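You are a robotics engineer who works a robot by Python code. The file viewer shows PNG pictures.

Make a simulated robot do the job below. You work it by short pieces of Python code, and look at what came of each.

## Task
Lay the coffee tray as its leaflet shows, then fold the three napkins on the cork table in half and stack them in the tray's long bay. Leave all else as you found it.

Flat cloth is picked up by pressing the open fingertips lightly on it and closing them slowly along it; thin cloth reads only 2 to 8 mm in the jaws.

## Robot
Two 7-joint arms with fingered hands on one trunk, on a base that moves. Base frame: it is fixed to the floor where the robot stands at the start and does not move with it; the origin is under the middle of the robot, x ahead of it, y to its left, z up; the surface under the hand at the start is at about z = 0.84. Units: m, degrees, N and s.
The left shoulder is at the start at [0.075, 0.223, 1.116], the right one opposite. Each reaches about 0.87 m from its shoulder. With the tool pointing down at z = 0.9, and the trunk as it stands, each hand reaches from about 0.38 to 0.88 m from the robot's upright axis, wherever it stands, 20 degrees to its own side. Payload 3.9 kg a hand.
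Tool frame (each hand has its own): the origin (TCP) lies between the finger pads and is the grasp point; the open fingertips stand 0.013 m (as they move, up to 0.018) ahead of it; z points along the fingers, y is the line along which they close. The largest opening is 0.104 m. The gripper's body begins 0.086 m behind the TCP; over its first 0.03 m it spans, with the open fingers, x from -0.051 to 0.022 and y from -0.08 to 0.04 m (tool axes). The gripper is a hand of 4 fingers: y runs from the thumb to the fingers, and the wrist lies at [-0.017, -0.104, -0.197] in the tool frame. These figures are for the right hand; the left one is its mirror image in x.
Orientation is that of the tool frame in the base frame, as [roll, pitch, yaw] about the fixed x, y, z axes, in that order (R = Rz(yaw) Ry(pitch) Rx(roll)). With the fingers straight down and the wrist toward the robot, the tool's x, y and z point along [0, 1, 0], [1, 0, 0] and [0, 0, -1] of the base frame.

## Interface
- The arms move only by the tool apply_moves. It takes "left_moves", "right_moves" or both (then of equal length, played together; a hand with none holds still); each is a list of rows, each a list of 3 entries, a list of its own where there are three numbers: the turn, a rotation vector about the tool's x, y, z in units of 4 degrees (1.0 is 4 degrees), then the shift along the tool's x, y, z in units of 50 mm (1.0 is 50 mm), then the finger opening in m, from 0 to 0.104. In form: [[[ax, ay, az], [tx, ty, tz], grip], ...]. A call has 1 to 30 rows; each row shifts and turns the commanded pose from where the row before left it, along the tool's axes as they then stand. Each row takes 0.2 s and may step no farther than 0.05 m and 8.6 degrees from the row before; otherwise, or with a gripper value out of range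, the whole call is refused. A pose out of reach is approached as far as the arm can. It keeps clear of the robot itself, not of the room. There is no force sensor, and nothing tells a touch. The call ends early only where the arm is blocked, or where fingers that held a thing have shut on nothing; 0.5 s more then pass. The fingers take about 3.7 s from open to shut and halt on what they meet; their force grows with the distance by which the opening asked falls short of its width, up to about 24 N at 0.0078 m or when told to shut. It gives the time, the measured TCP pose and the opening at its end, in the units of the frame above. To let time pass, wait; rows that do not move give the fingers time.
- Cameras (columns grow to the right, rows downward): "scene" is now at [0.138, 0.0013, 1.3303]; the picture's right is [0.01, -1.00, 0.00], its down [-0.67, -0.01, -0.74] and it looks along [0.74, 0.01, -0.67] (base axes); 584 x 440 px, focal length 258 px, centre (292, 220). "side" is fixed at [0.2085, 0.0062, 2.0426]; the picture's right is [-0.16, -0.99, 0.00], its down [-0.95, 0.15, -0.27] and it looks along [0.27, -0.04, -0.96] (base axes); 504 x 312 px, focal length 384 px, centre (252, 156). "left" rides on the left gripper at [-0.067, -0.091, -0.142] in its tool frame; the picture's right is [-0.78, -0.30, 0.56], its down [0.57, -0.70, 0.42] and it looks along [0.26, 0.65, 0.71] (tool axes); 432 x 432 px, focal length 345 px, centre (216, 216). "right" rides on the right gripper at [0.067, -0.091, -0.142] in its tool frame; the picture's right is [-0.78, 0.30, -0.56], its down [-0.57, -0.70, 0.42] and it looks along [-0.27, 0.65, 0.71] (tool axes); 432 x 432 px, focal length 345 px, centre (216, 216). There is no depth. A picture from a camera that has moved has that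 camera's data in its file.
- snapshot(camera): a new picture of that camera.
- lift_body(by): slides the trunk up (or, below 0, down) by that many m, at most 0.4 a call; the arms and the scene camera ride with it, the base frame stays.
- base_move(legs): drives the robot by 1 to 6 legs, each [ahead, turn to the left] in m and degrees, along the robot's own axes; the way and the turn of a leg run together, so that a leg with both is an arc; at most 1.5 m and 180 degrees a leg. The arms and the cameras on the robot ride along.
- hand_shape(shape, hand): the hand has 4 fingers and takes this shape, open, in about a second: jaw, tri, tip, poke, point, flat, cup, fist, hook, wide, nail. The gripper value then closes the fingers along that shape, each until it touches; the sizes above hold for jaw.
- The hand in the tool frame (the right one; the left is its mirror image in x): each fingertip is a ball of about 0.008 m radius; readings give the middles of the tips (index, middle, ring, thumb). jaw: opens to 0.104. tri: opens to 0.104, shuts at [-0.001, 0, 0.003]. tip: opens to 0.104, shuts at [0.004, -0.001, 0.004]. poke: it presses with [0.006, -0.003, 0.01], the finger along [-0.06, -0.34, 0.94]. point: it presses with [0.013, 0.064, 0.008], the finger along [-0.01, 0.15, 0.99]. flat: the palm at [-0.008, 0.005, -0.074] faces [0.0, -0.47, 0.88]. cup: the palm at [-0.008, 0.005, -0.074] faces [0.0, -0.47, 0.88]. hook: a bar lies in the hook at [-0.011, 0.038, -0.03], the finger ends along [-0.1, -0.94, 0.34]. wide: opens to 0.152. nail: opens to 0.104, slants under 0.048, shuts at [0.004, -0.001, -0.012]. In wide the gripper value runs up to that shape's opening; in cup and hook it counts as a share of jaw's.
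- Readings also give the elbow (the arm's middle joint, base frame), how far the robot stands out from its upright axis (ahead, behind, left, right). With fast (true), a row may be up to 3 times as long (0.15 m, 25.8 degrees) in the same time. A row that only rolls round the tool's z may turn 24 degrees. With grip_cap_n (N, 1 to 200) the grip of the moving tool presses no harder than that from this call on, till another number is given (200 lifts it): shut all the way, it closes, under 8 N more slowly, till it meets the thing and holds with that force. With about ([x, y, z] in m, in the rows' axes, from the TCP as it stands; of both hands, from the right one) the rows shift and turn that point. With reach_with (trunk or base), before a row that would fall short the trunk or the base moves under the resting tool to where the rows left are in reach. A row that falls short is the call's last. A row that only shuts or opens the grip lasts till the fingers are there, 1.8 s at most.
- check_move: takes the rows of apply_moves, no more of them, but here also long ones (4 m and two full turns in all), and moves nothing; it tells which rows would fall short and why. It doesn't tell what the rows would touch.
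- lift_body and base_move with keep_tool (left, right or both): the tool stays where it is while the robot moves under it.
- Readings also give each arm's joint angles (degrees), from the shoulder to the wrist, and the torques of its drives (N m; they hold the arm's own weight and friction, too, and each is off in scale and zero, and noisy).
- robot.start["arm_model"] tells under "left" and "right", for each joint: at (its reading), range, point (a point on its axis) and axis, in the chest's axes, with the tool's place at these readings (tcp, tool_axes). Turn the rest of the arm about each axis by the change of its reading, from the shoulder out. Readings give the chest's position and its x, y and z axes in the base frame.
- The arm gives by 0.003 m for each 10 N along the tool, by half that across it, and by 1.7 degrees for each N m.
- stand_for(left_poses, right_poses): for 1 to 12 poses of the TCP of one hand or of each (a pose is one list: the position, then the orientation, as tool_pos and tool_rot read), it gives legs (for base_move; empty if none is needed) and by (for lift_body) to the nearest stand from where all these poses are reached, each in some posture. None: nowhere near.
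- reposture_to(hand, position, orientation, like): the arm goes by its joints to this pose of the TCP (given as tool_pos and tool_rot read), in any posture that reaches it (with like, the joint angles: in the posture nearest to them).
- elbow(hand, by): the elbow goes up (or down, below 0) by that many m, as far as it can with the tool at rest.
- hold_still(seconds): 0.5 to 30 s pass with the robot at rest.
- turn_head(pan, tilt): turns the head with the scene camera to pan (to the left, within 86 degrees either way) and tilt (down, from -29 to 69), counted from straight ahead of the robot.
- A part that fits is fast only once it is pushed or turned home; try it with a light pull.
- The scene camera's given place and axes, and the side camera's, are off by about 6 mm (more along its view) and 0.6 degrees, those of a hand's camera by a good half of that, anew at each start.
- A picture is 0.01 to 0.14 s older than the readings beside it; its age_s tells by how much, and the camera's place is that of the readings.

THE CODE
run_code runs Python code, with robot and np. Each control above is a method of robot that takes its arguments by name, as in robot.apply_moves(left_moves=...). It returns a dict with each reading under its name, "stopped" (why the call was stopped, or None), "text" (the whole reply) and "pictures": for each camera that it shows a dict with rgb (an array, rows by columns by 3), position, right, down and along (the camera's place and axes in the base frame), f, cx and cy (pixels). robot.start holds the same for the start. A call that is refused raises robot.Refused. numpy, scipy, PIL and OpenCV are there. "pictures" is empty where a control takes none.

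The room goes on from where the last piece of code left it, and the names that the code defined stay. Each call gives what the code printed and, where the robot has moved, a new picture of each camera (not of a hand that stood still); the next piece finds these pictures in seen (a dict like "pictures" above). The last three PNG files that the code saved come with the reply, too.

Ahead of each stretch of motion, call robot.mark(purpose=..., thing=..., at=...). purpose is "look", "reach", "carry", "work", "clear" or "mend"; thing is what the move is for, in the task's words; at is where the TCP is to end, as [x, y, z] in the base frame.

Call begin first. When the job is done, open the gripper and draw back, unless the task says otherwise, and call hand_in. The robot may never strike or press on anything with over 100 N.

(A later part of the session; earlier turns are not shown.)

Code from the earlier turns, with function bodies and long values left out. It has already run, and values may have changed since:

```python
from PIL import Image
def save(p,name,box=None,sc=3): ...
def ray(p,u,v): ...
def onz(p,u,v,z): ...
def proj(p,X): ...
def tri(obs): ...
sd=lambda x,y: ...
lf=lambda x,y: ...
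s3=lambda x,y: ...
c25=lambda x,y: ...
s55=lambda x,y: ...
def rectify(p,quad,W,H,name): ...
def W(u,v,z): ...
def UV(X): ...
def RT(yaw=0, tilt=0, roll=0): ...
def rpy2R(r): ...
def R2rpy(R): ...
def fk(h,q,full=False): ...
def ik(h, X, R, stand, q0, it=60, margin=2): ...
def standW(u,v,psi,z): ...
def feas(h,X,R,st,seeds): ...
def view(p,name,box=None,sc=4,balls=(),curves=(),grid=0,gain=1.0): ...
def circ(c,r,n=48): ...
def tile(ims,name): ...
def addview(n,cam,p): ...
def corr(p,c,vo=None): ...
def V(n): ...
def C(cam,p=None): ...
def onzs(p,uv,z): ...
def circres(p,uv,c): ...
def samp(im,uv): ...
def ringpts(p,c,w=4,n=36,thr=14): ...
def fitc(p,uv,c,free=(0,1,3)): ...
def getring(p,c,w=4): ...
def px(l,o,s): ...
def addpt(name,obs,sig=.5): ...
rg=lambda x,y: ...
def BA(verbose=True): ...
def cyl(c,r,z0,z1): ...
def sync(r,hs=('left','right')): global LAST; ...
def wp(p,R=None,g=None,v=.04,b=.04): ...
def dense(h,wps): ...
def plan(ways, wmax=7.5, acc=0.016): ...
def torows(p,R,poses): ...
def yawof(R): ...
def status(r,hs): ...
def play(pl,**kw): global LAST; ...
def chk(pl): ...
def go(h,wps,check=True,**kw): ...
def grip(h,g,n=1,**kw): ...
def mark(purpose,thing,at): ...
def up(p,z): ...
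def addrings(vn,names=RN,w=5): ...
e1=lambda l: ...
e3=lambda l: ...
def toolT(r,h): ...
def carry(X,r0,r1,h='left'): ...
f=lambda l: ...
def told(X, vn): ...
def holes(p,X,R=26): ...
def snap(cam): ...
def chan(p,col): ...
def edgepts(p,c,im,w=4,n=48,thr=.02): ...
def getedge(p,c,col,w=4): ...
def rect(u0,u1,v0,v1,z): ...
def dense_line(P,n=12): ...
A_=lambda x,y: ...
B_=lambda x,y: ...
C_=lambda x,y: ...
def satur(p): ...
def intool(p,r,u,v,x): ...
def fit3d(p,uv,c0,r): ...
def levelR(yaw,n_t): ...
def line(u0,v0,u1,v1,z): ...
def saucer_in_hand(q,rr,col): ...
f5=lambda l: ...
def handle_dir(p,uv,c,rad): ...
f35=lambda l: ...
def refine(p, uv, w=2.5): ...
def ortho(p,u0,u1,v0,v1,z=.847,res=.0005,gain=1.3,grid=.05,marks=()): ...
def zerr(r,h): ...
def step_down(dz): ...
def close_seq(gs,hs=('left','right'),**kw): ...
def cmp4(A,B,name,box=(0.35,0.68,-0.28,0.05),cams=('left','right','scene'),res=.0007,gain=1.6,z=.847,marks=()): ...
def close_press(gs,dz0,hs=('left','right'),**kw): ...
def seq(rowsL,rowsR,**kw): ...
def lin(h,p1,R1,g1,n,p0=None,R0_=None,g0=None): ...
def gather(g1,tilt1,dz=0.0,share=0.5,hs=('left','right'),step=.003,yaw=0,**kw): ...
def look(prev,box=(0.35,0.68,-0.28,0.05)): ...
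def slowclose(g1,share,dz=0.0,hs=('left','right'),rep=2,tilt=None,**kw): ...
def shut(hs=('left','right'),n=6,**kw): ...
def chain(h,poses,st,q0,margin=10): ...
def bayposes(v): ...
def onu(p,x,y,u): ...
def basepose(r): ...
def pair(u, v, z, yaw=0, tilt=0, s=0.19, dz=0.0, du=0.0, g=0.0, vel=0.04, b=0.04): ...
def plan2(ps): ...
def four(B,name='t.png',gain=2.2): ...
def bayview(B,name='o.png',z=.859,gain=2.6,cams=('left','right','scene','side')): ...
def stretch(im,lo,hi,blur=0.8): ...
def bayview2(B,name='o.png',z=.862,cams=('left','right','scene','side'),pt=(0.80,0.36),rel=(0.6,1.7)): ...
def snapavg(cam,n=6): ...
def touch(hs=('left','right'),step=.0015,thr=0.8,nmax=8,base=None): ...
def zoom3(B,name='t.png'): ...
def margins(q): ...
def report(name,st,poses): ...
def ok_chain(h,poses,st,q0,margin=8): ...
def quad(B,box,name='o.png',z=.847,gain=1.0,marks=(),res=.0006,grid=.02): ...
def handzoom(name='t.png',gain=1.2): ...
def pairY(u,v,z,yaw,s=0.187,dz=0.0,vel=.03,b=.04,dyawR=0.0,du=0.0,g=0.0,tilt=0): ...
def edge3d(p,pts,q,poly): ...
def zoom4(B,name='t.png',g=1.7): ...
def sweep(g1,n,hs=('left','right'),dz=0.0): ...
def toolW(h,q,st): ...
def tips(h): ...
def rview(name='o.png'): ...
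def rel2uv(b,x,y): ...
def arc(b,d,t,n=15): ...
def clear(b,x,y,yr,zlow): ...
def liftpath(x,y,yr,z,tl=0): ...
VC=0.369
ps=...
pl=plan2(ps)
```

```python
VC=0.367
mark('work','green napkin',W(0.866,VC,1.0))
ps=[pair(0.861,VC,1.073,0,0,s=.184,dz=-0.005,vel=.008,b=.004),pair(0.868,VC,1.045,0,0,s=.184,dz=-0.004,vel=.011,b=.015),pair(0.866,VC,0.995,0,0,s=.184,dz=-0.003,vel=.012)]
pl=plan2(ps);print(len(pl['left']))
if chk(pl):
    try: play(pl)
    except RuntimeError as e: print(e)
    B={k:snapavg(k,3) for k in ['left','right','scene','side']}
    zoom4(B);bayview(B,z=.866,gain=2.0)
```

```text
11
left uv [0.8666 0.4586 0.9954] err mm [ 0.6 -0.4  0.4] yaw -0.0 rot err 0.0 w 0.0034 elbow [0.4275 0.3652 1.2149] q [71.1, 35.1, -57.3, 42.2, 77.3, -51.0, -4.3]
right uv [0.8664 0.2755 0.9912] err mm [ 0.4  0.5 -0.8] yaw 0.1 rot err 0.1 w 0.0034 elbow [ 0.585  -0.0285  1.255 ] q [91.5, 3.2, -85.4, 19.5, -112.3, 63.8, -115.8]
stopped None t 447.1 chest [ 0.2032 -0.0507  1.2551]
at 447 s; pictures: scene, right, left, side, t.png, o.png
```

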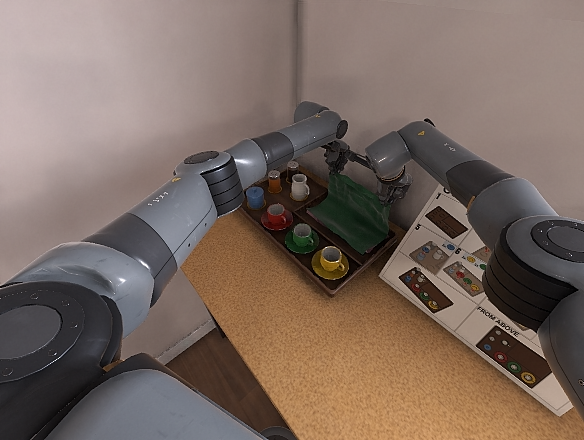

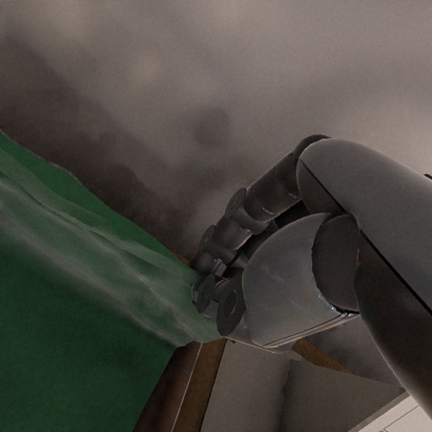

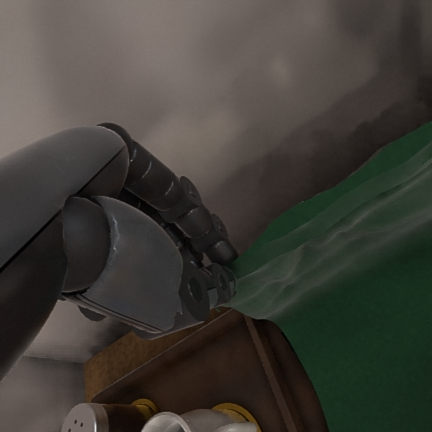

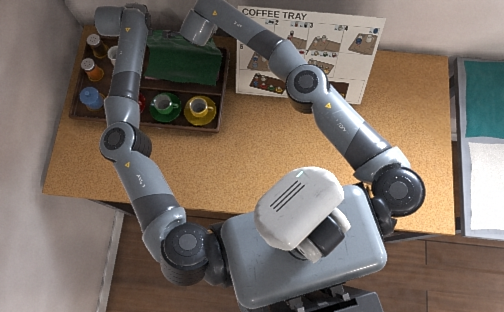

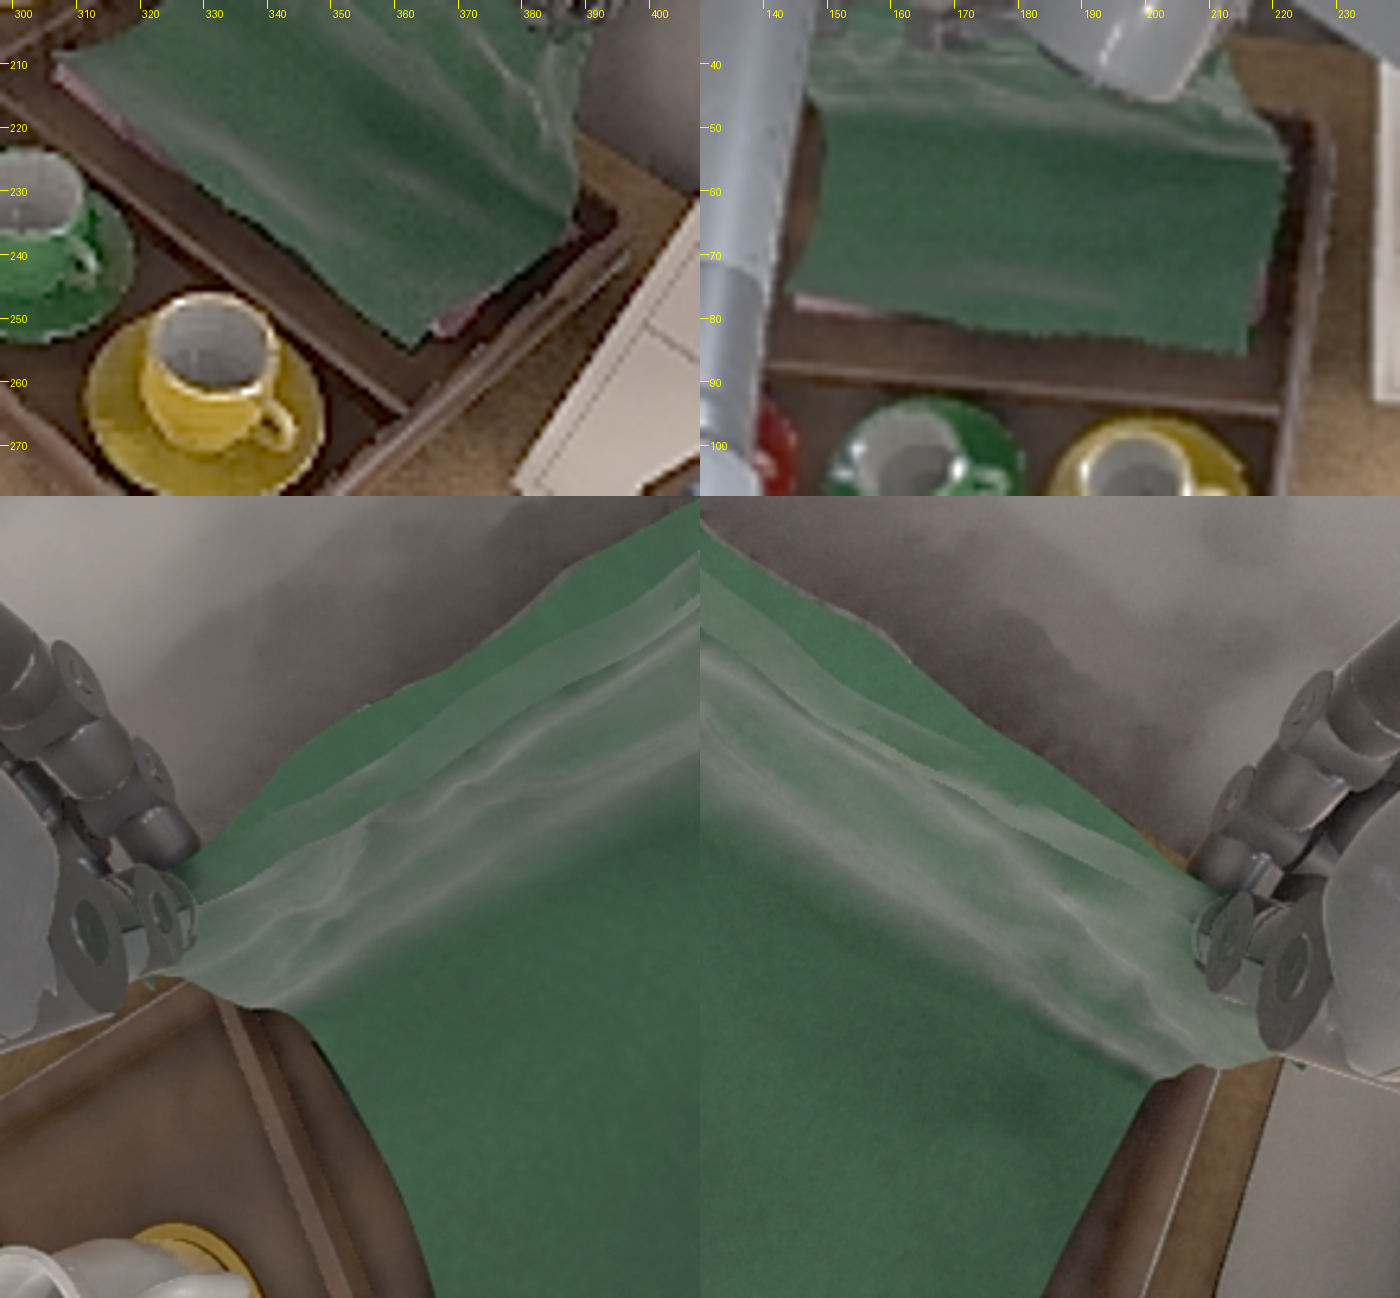

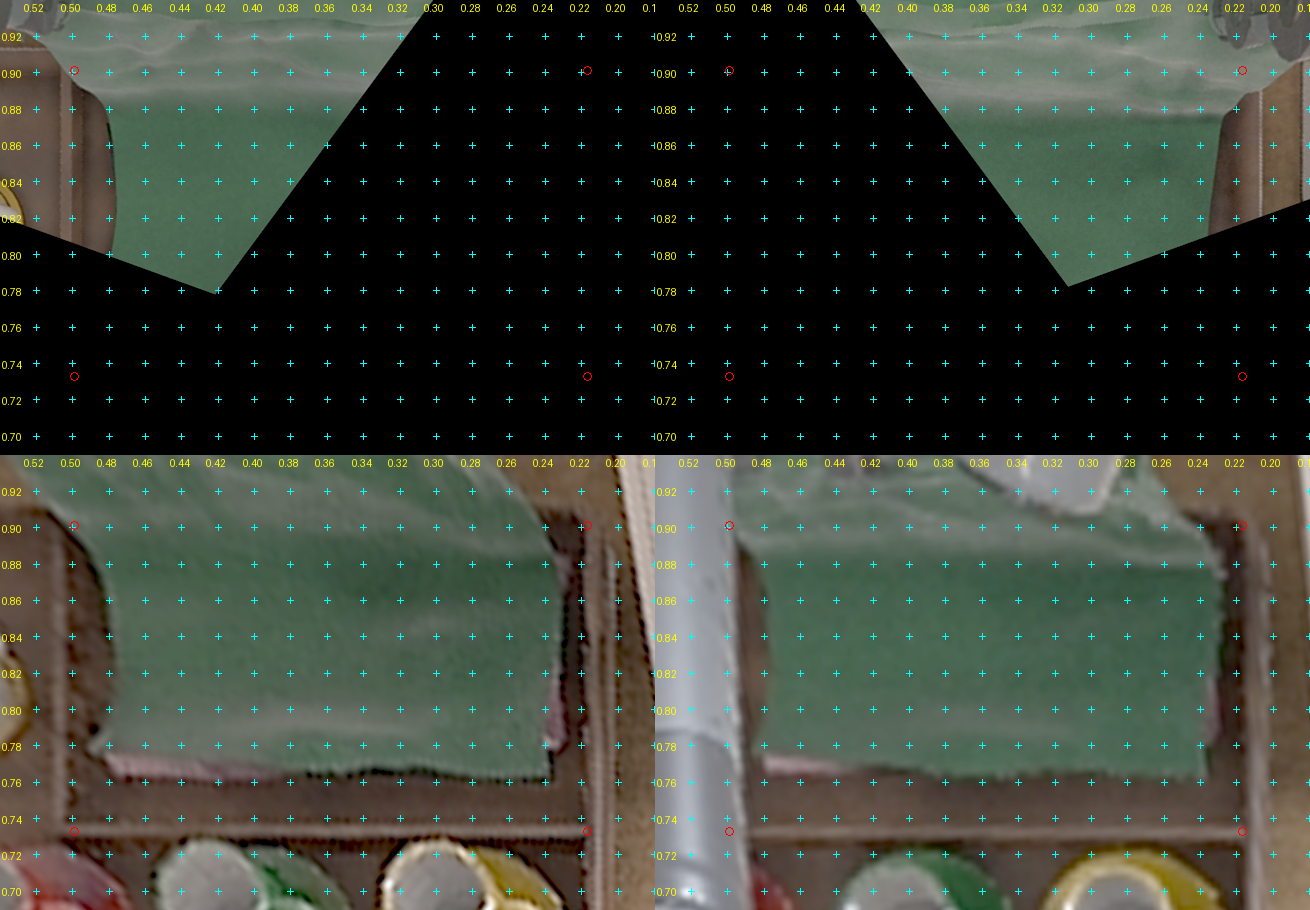

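```python
VC=0.367
mark('work','green napkin',W(0.783,VC,0.893))
ps=[pair(0.86,VC,0.968,0,0,s=.184,dz=-0.002,vel=.012,b=.02),pair(0.824,VC,0.944,0,0,s=.184,du=-.005,vel=.013,b=.025),pair(0.794,VC,0.915,0,0,s=.184,du=-.009,vel=.011,b=.015),pair(0.783,VC,0.893,0,0,s=.184,du=-.011,dz=-.002,vel=.008)]
pl=plan2(ps);print(len(pl['left']))
if chk(pl):
    try: play(pl)
    except RuntimeError as e: print(e)
    B={k:snapavg(k,3) for k in ['left','right','scene','side']}
    zoom4(B);bayview(B,z=.868,gain=2.0)
```

```text
14
left uv [0.7884 0.4587 0.893 ] err mm [-0.1 -0.3  0. ] yaw 0.2 rot err 0.2 w 0.0034 elbow [0.3437 0.4197 1.166 ] q [53.5, 48.5, -60.6, 68.0, 68.3, -40.7, 9.1]
right uv [0.7778 0.2747 0.8908] err mm [ 0.3 -0.3 -0.2] yaw 0.1 rot err 0.1 w 0.0034 elbow [ 0.5952 -0.0474  1.224 ] q [84.8, 5.5, -91.4, 41.0, -121.4, 65.4, -93.1]
stopped None t 450.4 chest [ 0.2029 -0.0506  1.2566]
at 450 s; pictures: scene, right, left, side, t.png, o.png
```

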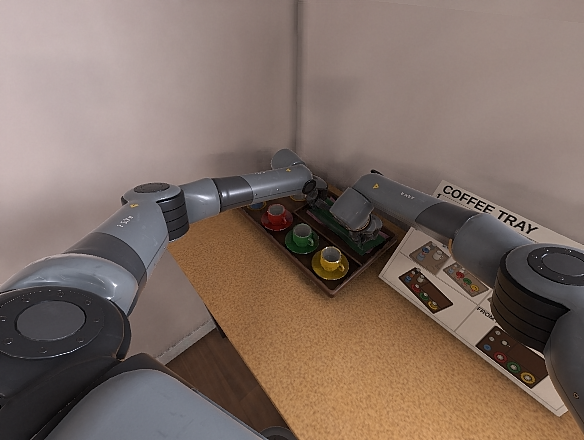

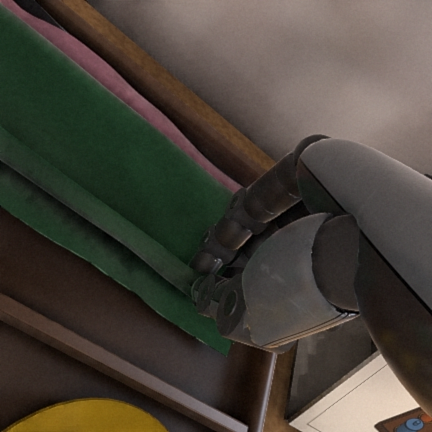

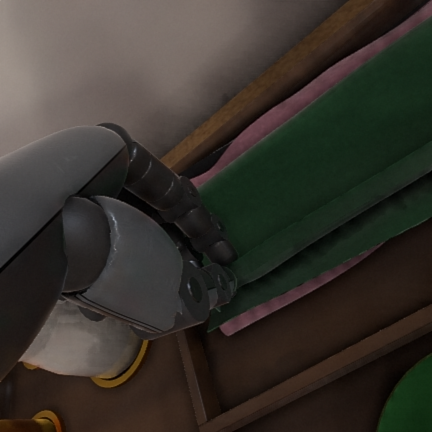

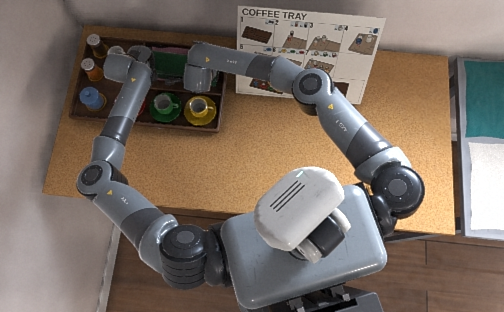

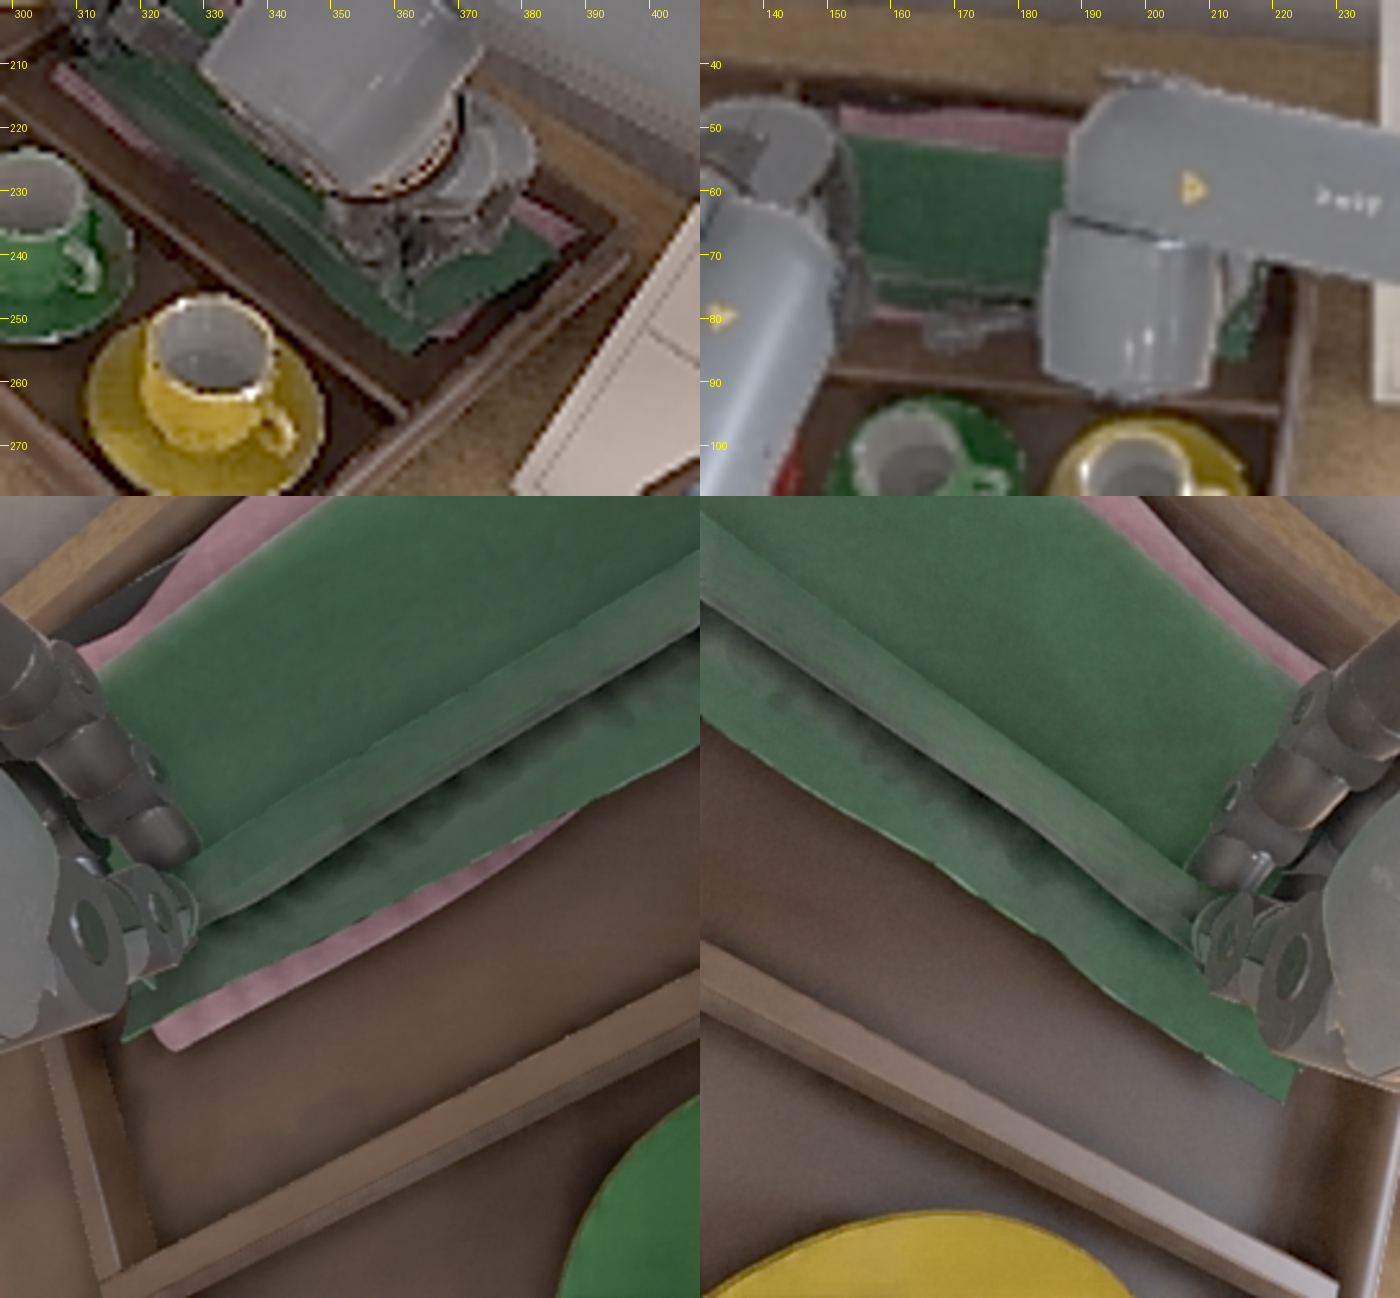

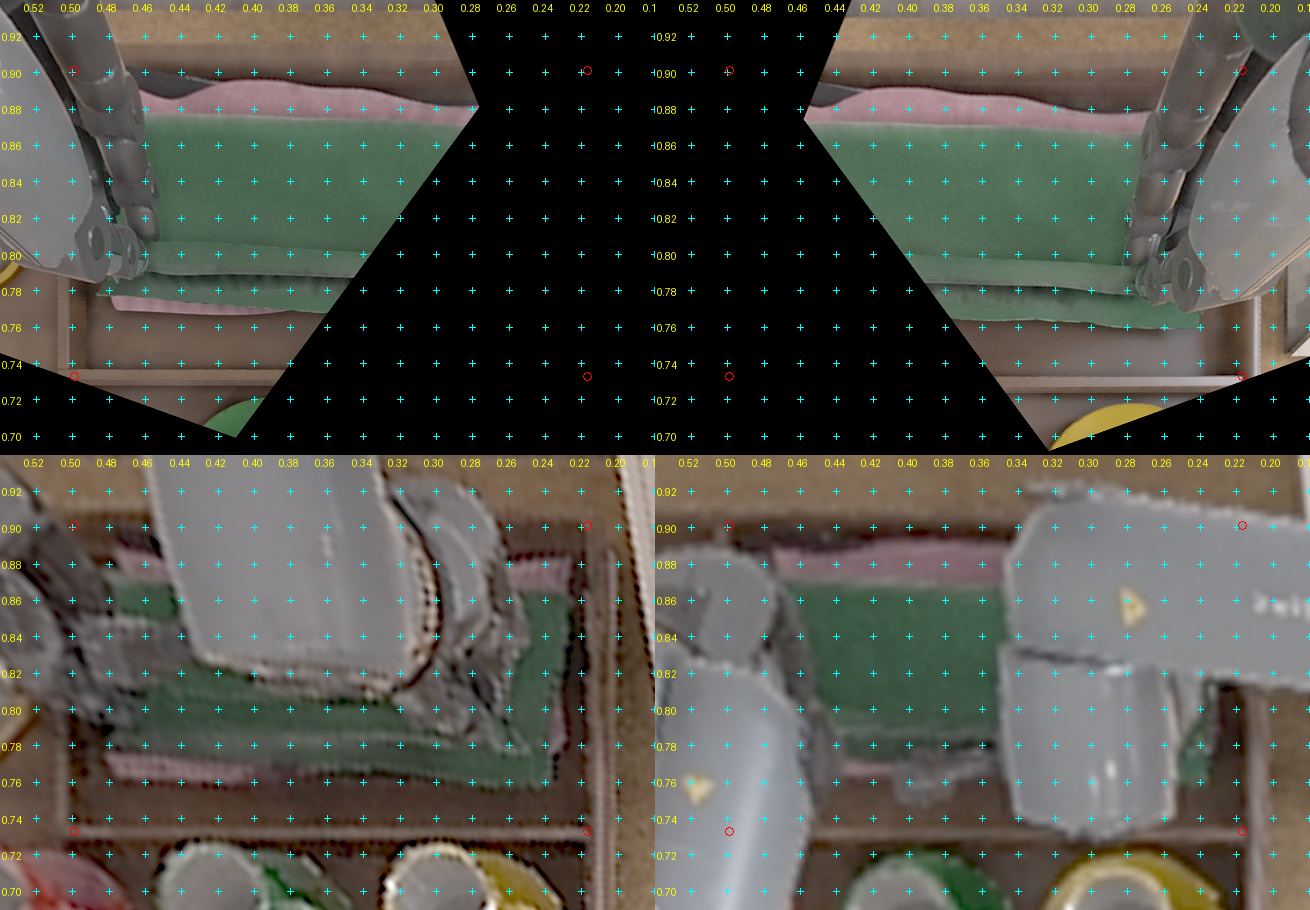

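```python
Bl=snapavg('left',10);Br=snapavg('right',10);Bs=snapavg('scene',10)
def enh(p,box,sc,lo=5,hi=95):
    a=p['rgb'][box[1]:box[3],box[0]:box[2]].astype(np.float32)
    a=np.clip((a-lo)/(hi-lo),0,1)**(1/1.2)*255
    im=Image.fromarray(a.astype(np.uint8));return im.resize((int(im.width*sc),int(im.height*sc)),Image.BICUBIC)
a=enh(Bl,(190,170,400,350),3.3);b=enh(Br,(40,170,250,360),3.3);c=enh(Bs,(300,195,395,262),8)
im=Image.new('RGB',(a.width+b.width,b.height+c.height));im.paste(a,(0,0));im.paste(b,(a.width,0));im.paste(c,(300,b.height));im.save('t.png')
```

```text
at 450 s; pictures: t.png
```

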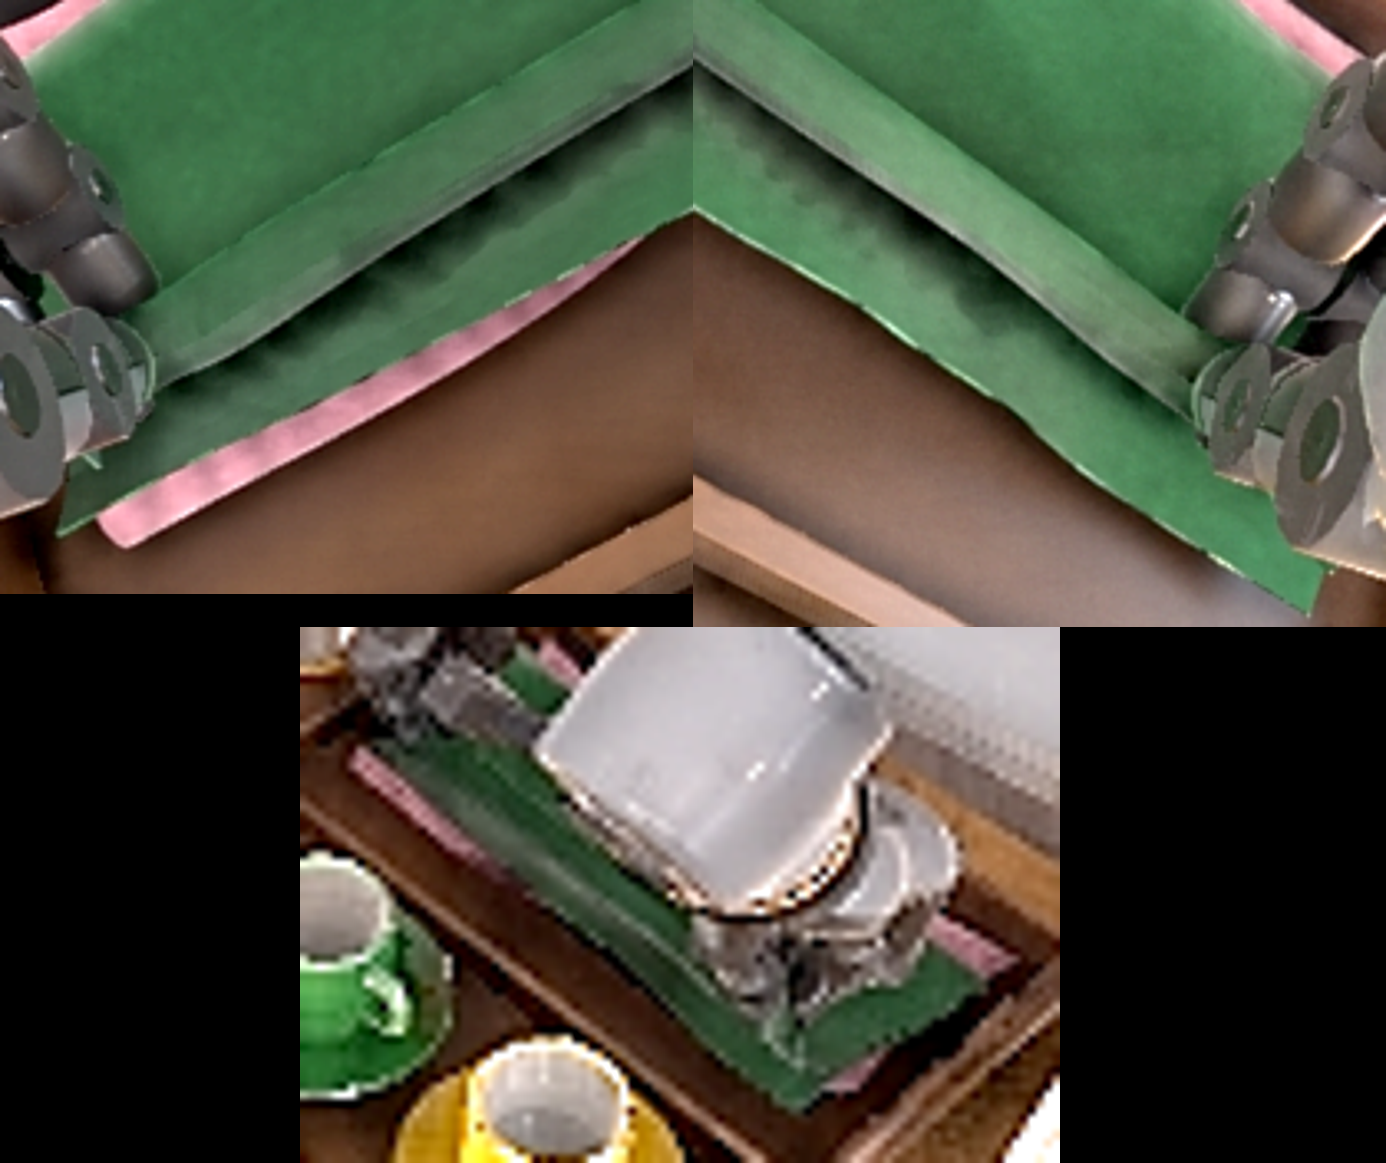

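```python
mark('work','green napkin',W(0.772,VC,0.903))
ps=[pair(0.780,VC,0.903,0,0,s=.184,du=-.011,dz=-.003,vel=.006,b=.006),pair(0.771,VC,0.903,0,0,s=.184,du=-.011,dz=-.004,vel=.005)]
pl=plan2(ps);print(len(pl['left']))
try: play(pl)
except RuntimeError as e: print(e)
def hem(name='t.png'):
    Bl=snapavg('left',6);Br=snapavg('right',6);Bs=snapavg('scene',6)
    a=enh(Bl,(190,170,400,350),3.3);b=enh(Br,(40,170,250,360),3.3);c=enh(Bs,(300,195,395,262),8)
    im=Image.new('RGB',(a.width+b.width,b.height+c.height));im.paste(a,(0,0));im.paste(b,(a.width,0));im.paste(c,(300,b.height));im.save(name)
    return dict(left=Bl,right=Br,scene=Bs,side=snapavg('side',3))
B=hem();bayview(B,z=.868,gain=2.0)
```

```text
4
left uv [0.7763 0.459  0.9028] err mm [-0.2  0.  -0.2] yaw 0.2 rot err 0.2 w 0.0034 elbow [0.3297 0.4293 1.1701] q [52.1, 51.8, -59.8, 73.2, 67.1, -41.6, 11.4]
right uv [0.7652 0.2751 0.8985] err mm [-0.3  0.1 -0.5] yaw 0.1 rot err 0.1 w 0.0034 elbow [ 0.5991 -0.0504  1.2309] q [86.0, 6.9, -91.7, 45.3, -121.2, 67.3, -90.7]
stopped None t 451.7 chest [ 0.2028 -0.0506  1.2566]
at 452 s; pictures: scene, right, left, side, t.png, o.png
```

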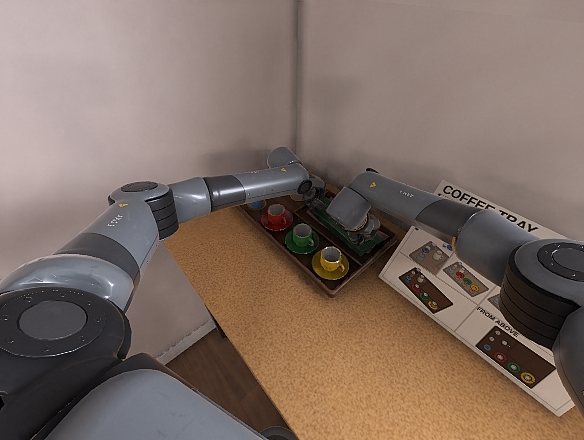

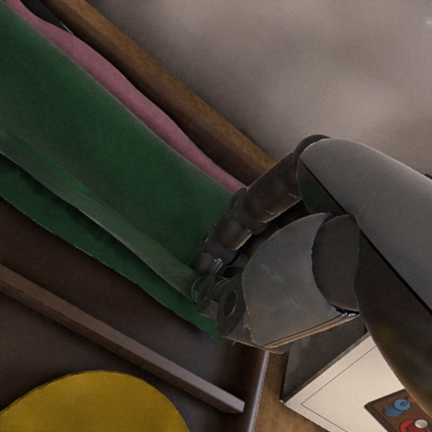

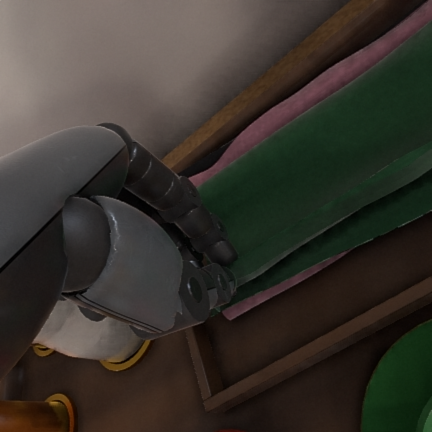

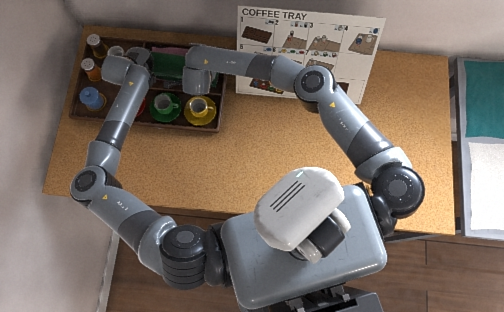

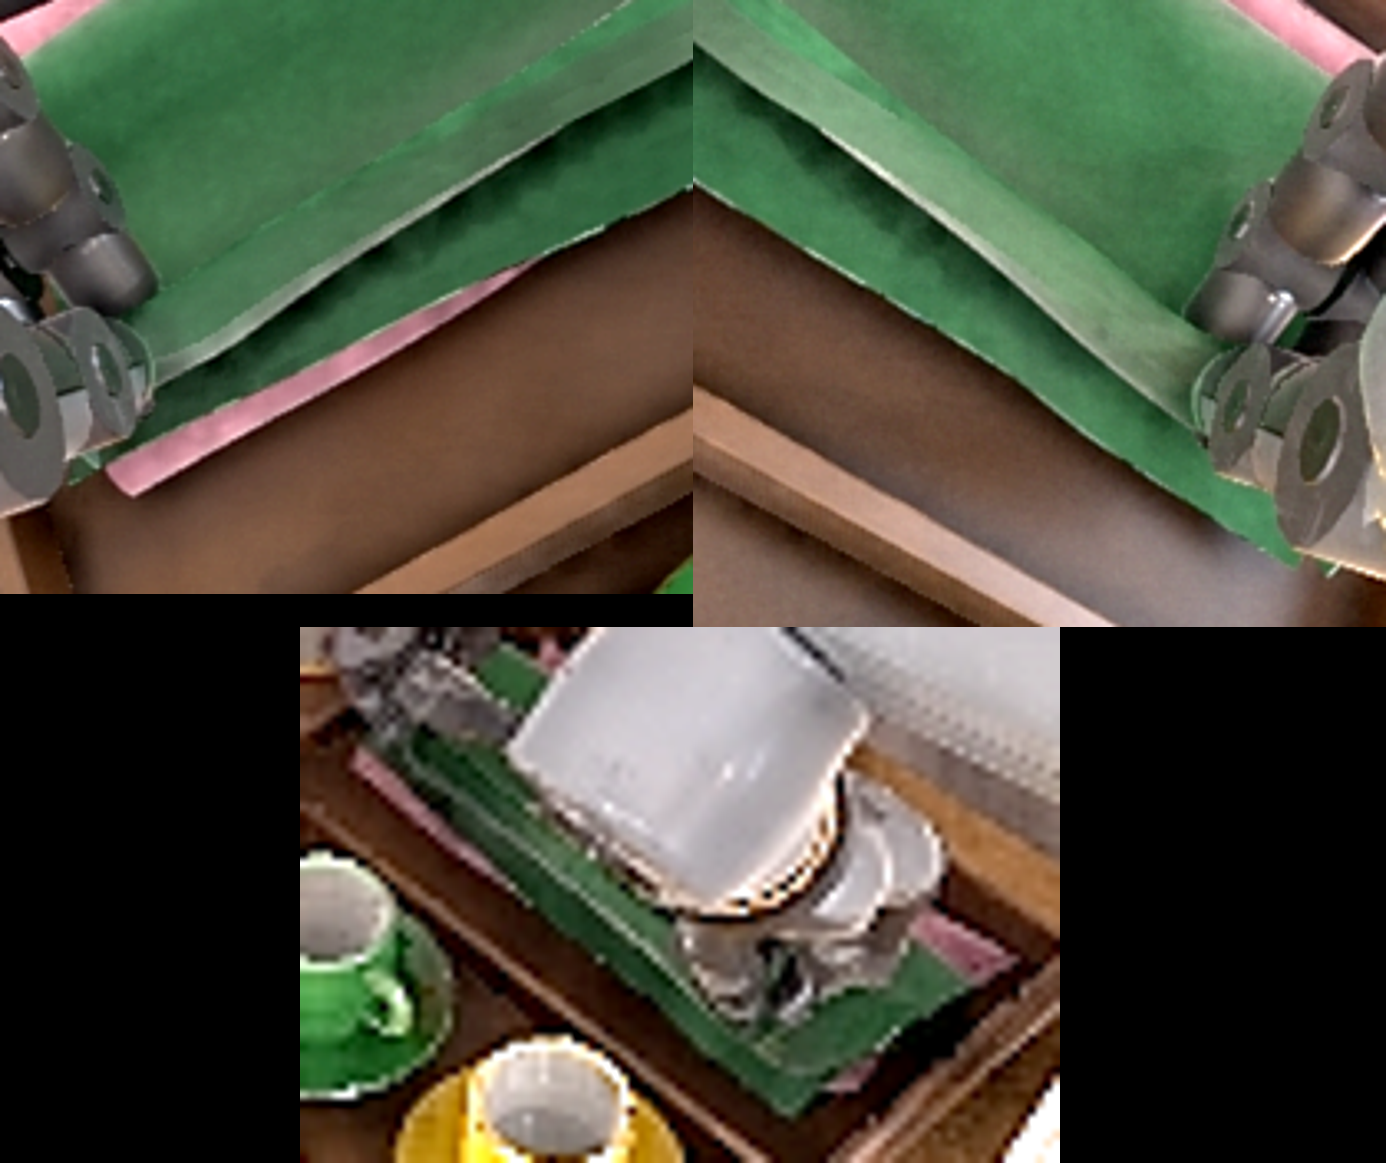

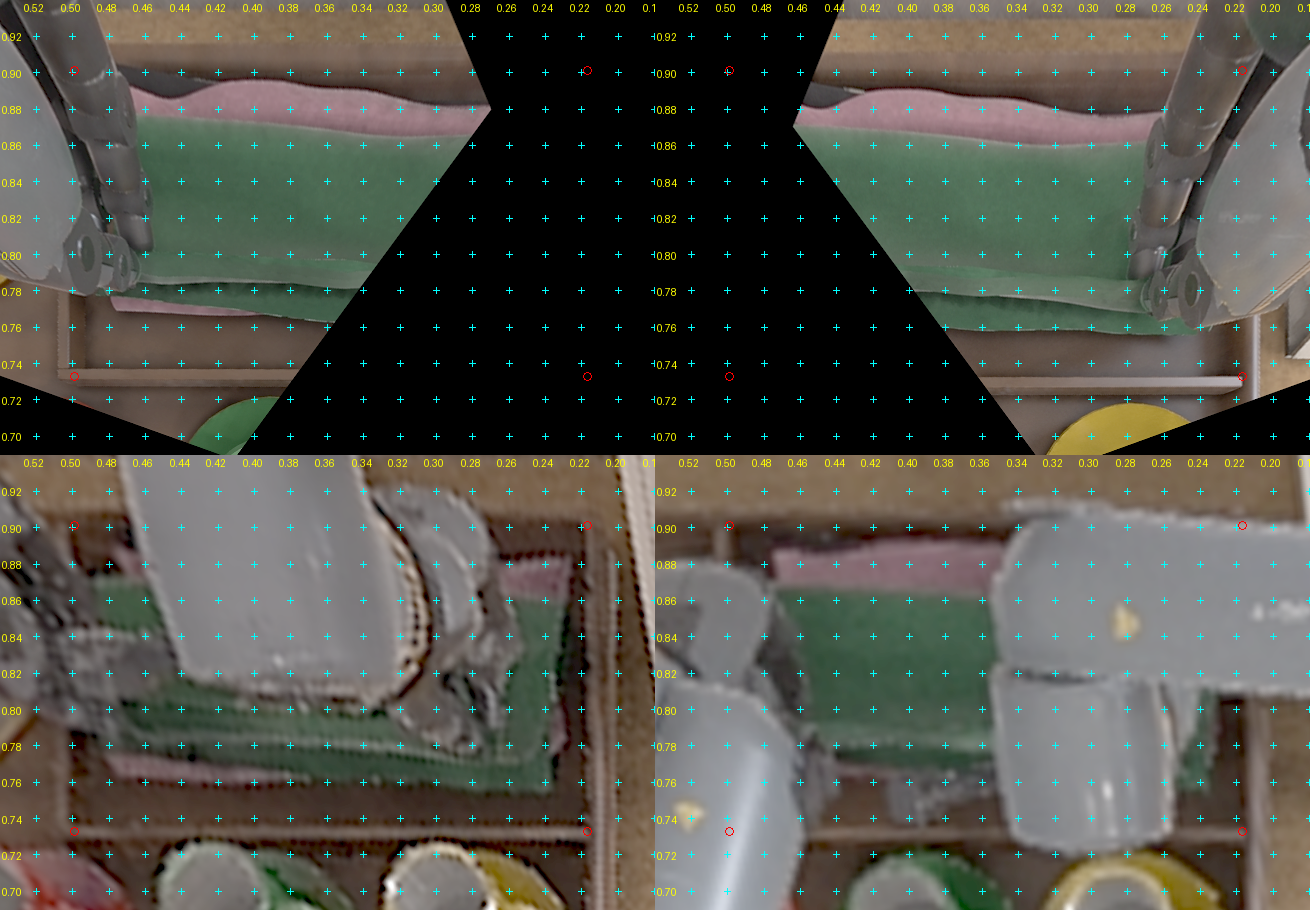

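```python
mark('work','green napkin',W(0.775,VC,0.92))
ps=[pair(0.775,VC,0.920,0,0,s=.185,du=-.011,dz=-.004,vel=.007)]
pl=plan2(ps);print(len(pl['left']))
try: play(pl)
except RuntimeError as e: print(e)
B=hem();bayview(B,z=.868,gain=2.0)
```

```text
3
left uv [0.7803 0.4591 0.9201] err mm [-0.2 -0.4  0.1] yaw 0.1 rot err 0.1 w 0.0034 elbow [0.3316 0.4307 1.1758] q [53.4, 52.4, -59.0, 73.7, 68.0, -43.5, 11.2]
right uv [0.77   0.2747 0.9166] err mm [0.5 0.2 0.6] yaw 0.1 rot err 0.1 w 0.0034 elbow [ 0.6032 -0.0546  1.241 ] q [87.4, 8.4, -91.0, 46.7, -120.2, 68.4, -91.6]
stopped None t 452.6 chest [ 0.203  -0.0507  1.2566]
at 453 s; pictures: scene, right, left, side, t.png, o.png
```

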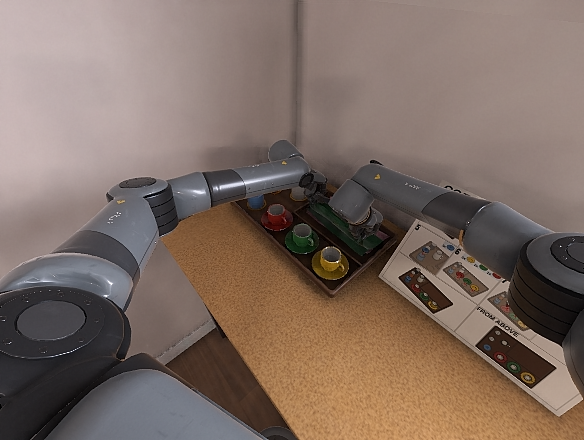

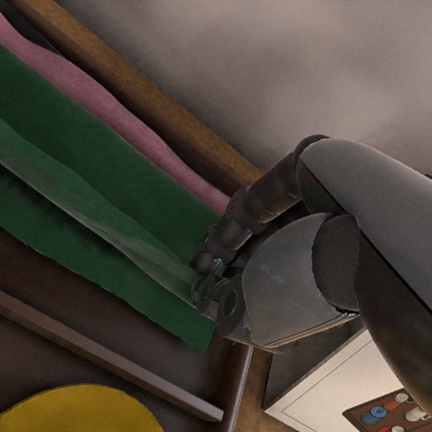

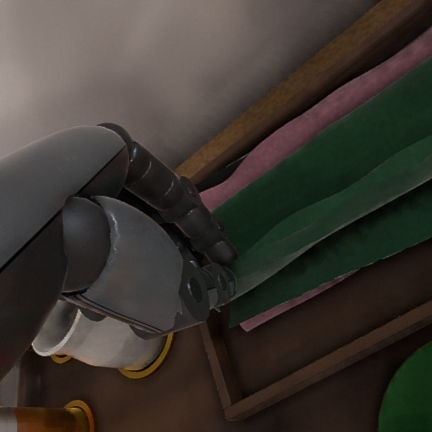

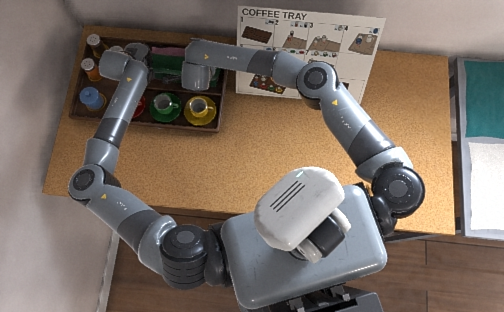

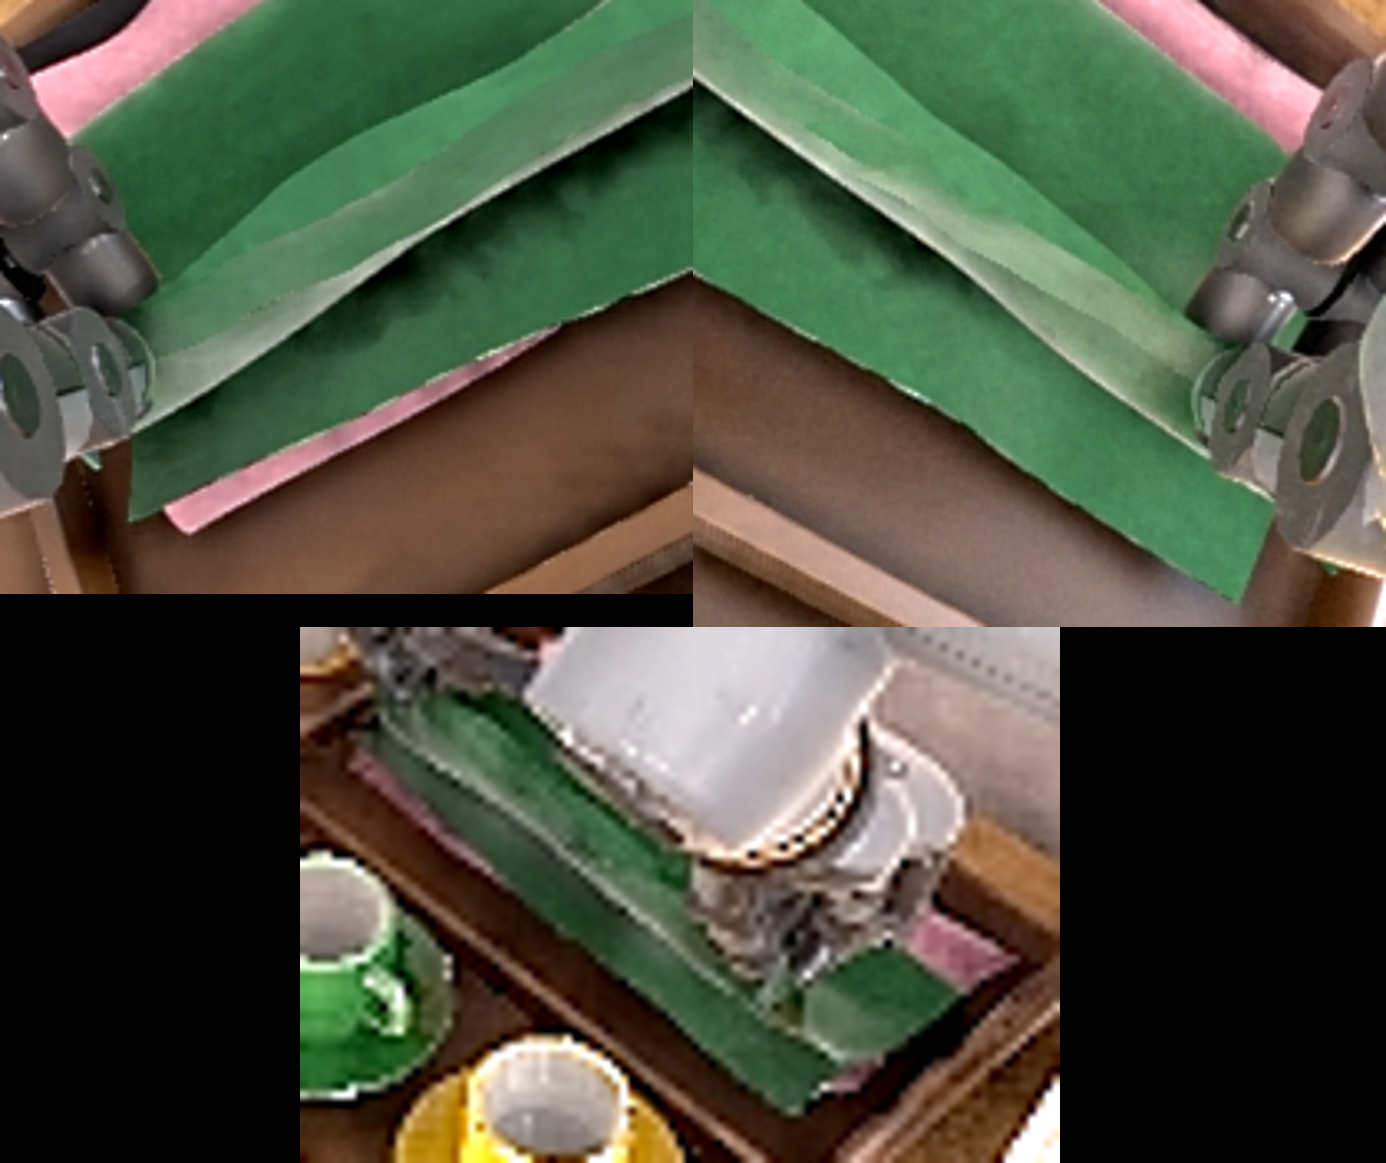

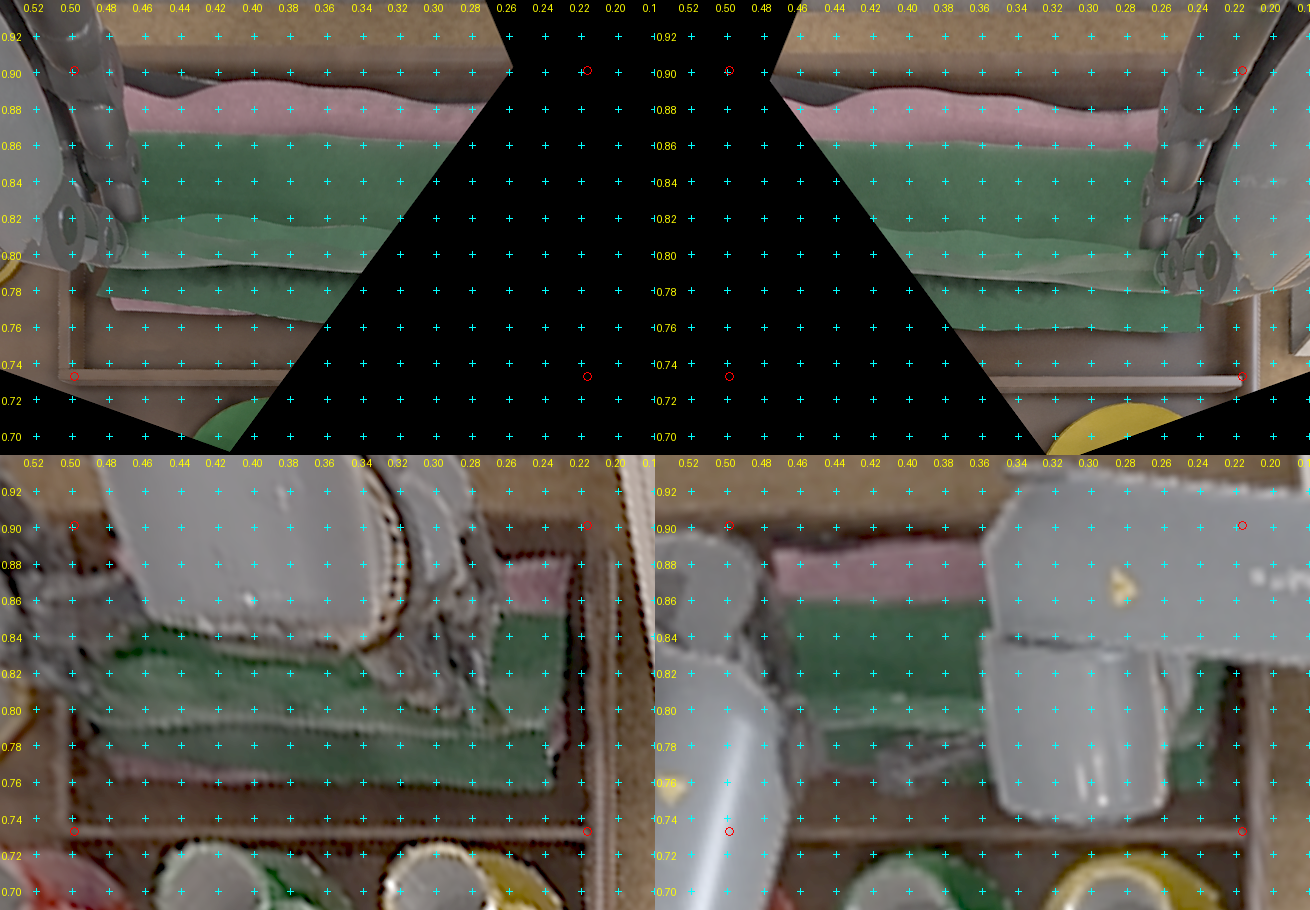

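```python
mark('work','green napkin',W(0.79,VC,0.89))
ps=[pair(0.852,VC,0.988,0,0,s=.185,du=-.008,dz=-.003,vel=.016,b=.012),pair(0.868,VC,0.985,0,2,s=.185,du=-.008,dz=-.003,vel=.01,b=.008),
    pair(0.868,VC,0.960,0,2,s=.185,du=-.008,dz=-.002,vel=.008,b=.01),pair(0.825,VC,0.915,0,1,s=.185,du=-.011,dz=-.002,vel=.011,b=.02),
    pair(0.791,VC,0.891,0,0,s=.185,du=-.013,dz=-.002,vel=.009)]
pl=plan2(ps);print(len(pl['left']))
if chk(pl):
    try: play(pl)
    except RuntimeError as e: print(e)
    B=hem();bayview(B,z=.868,gain=2.0)
```

```text
23
left uv [0.7982 0.459  0.8916] err mm [ 0.7 -0.5  0.6] yaw -0.1 rot err 0.2 w 0.0034 elbow [0.3548 0.4131 1.1659] q [55.1, 46.4, -61.2, 64.2, 70.2, -40.2, 6.7]
right uv [0.7847 0.2749 0.8883] err mm [ 0.2  0.4 -0.7] yaw 0.2 rot err 0.4 w 0.0034 elbow [ 0.5935 -0.045   1.2222] q [84.7, 4.8, -92.1, 38.5, -119.9, 64.0, -94.7]
stopped None t 458.0 chest [ 0.2033 -0.0507  1.2567]
at 458 s; pictures: scene, right, left, side, t.png, o.png
```

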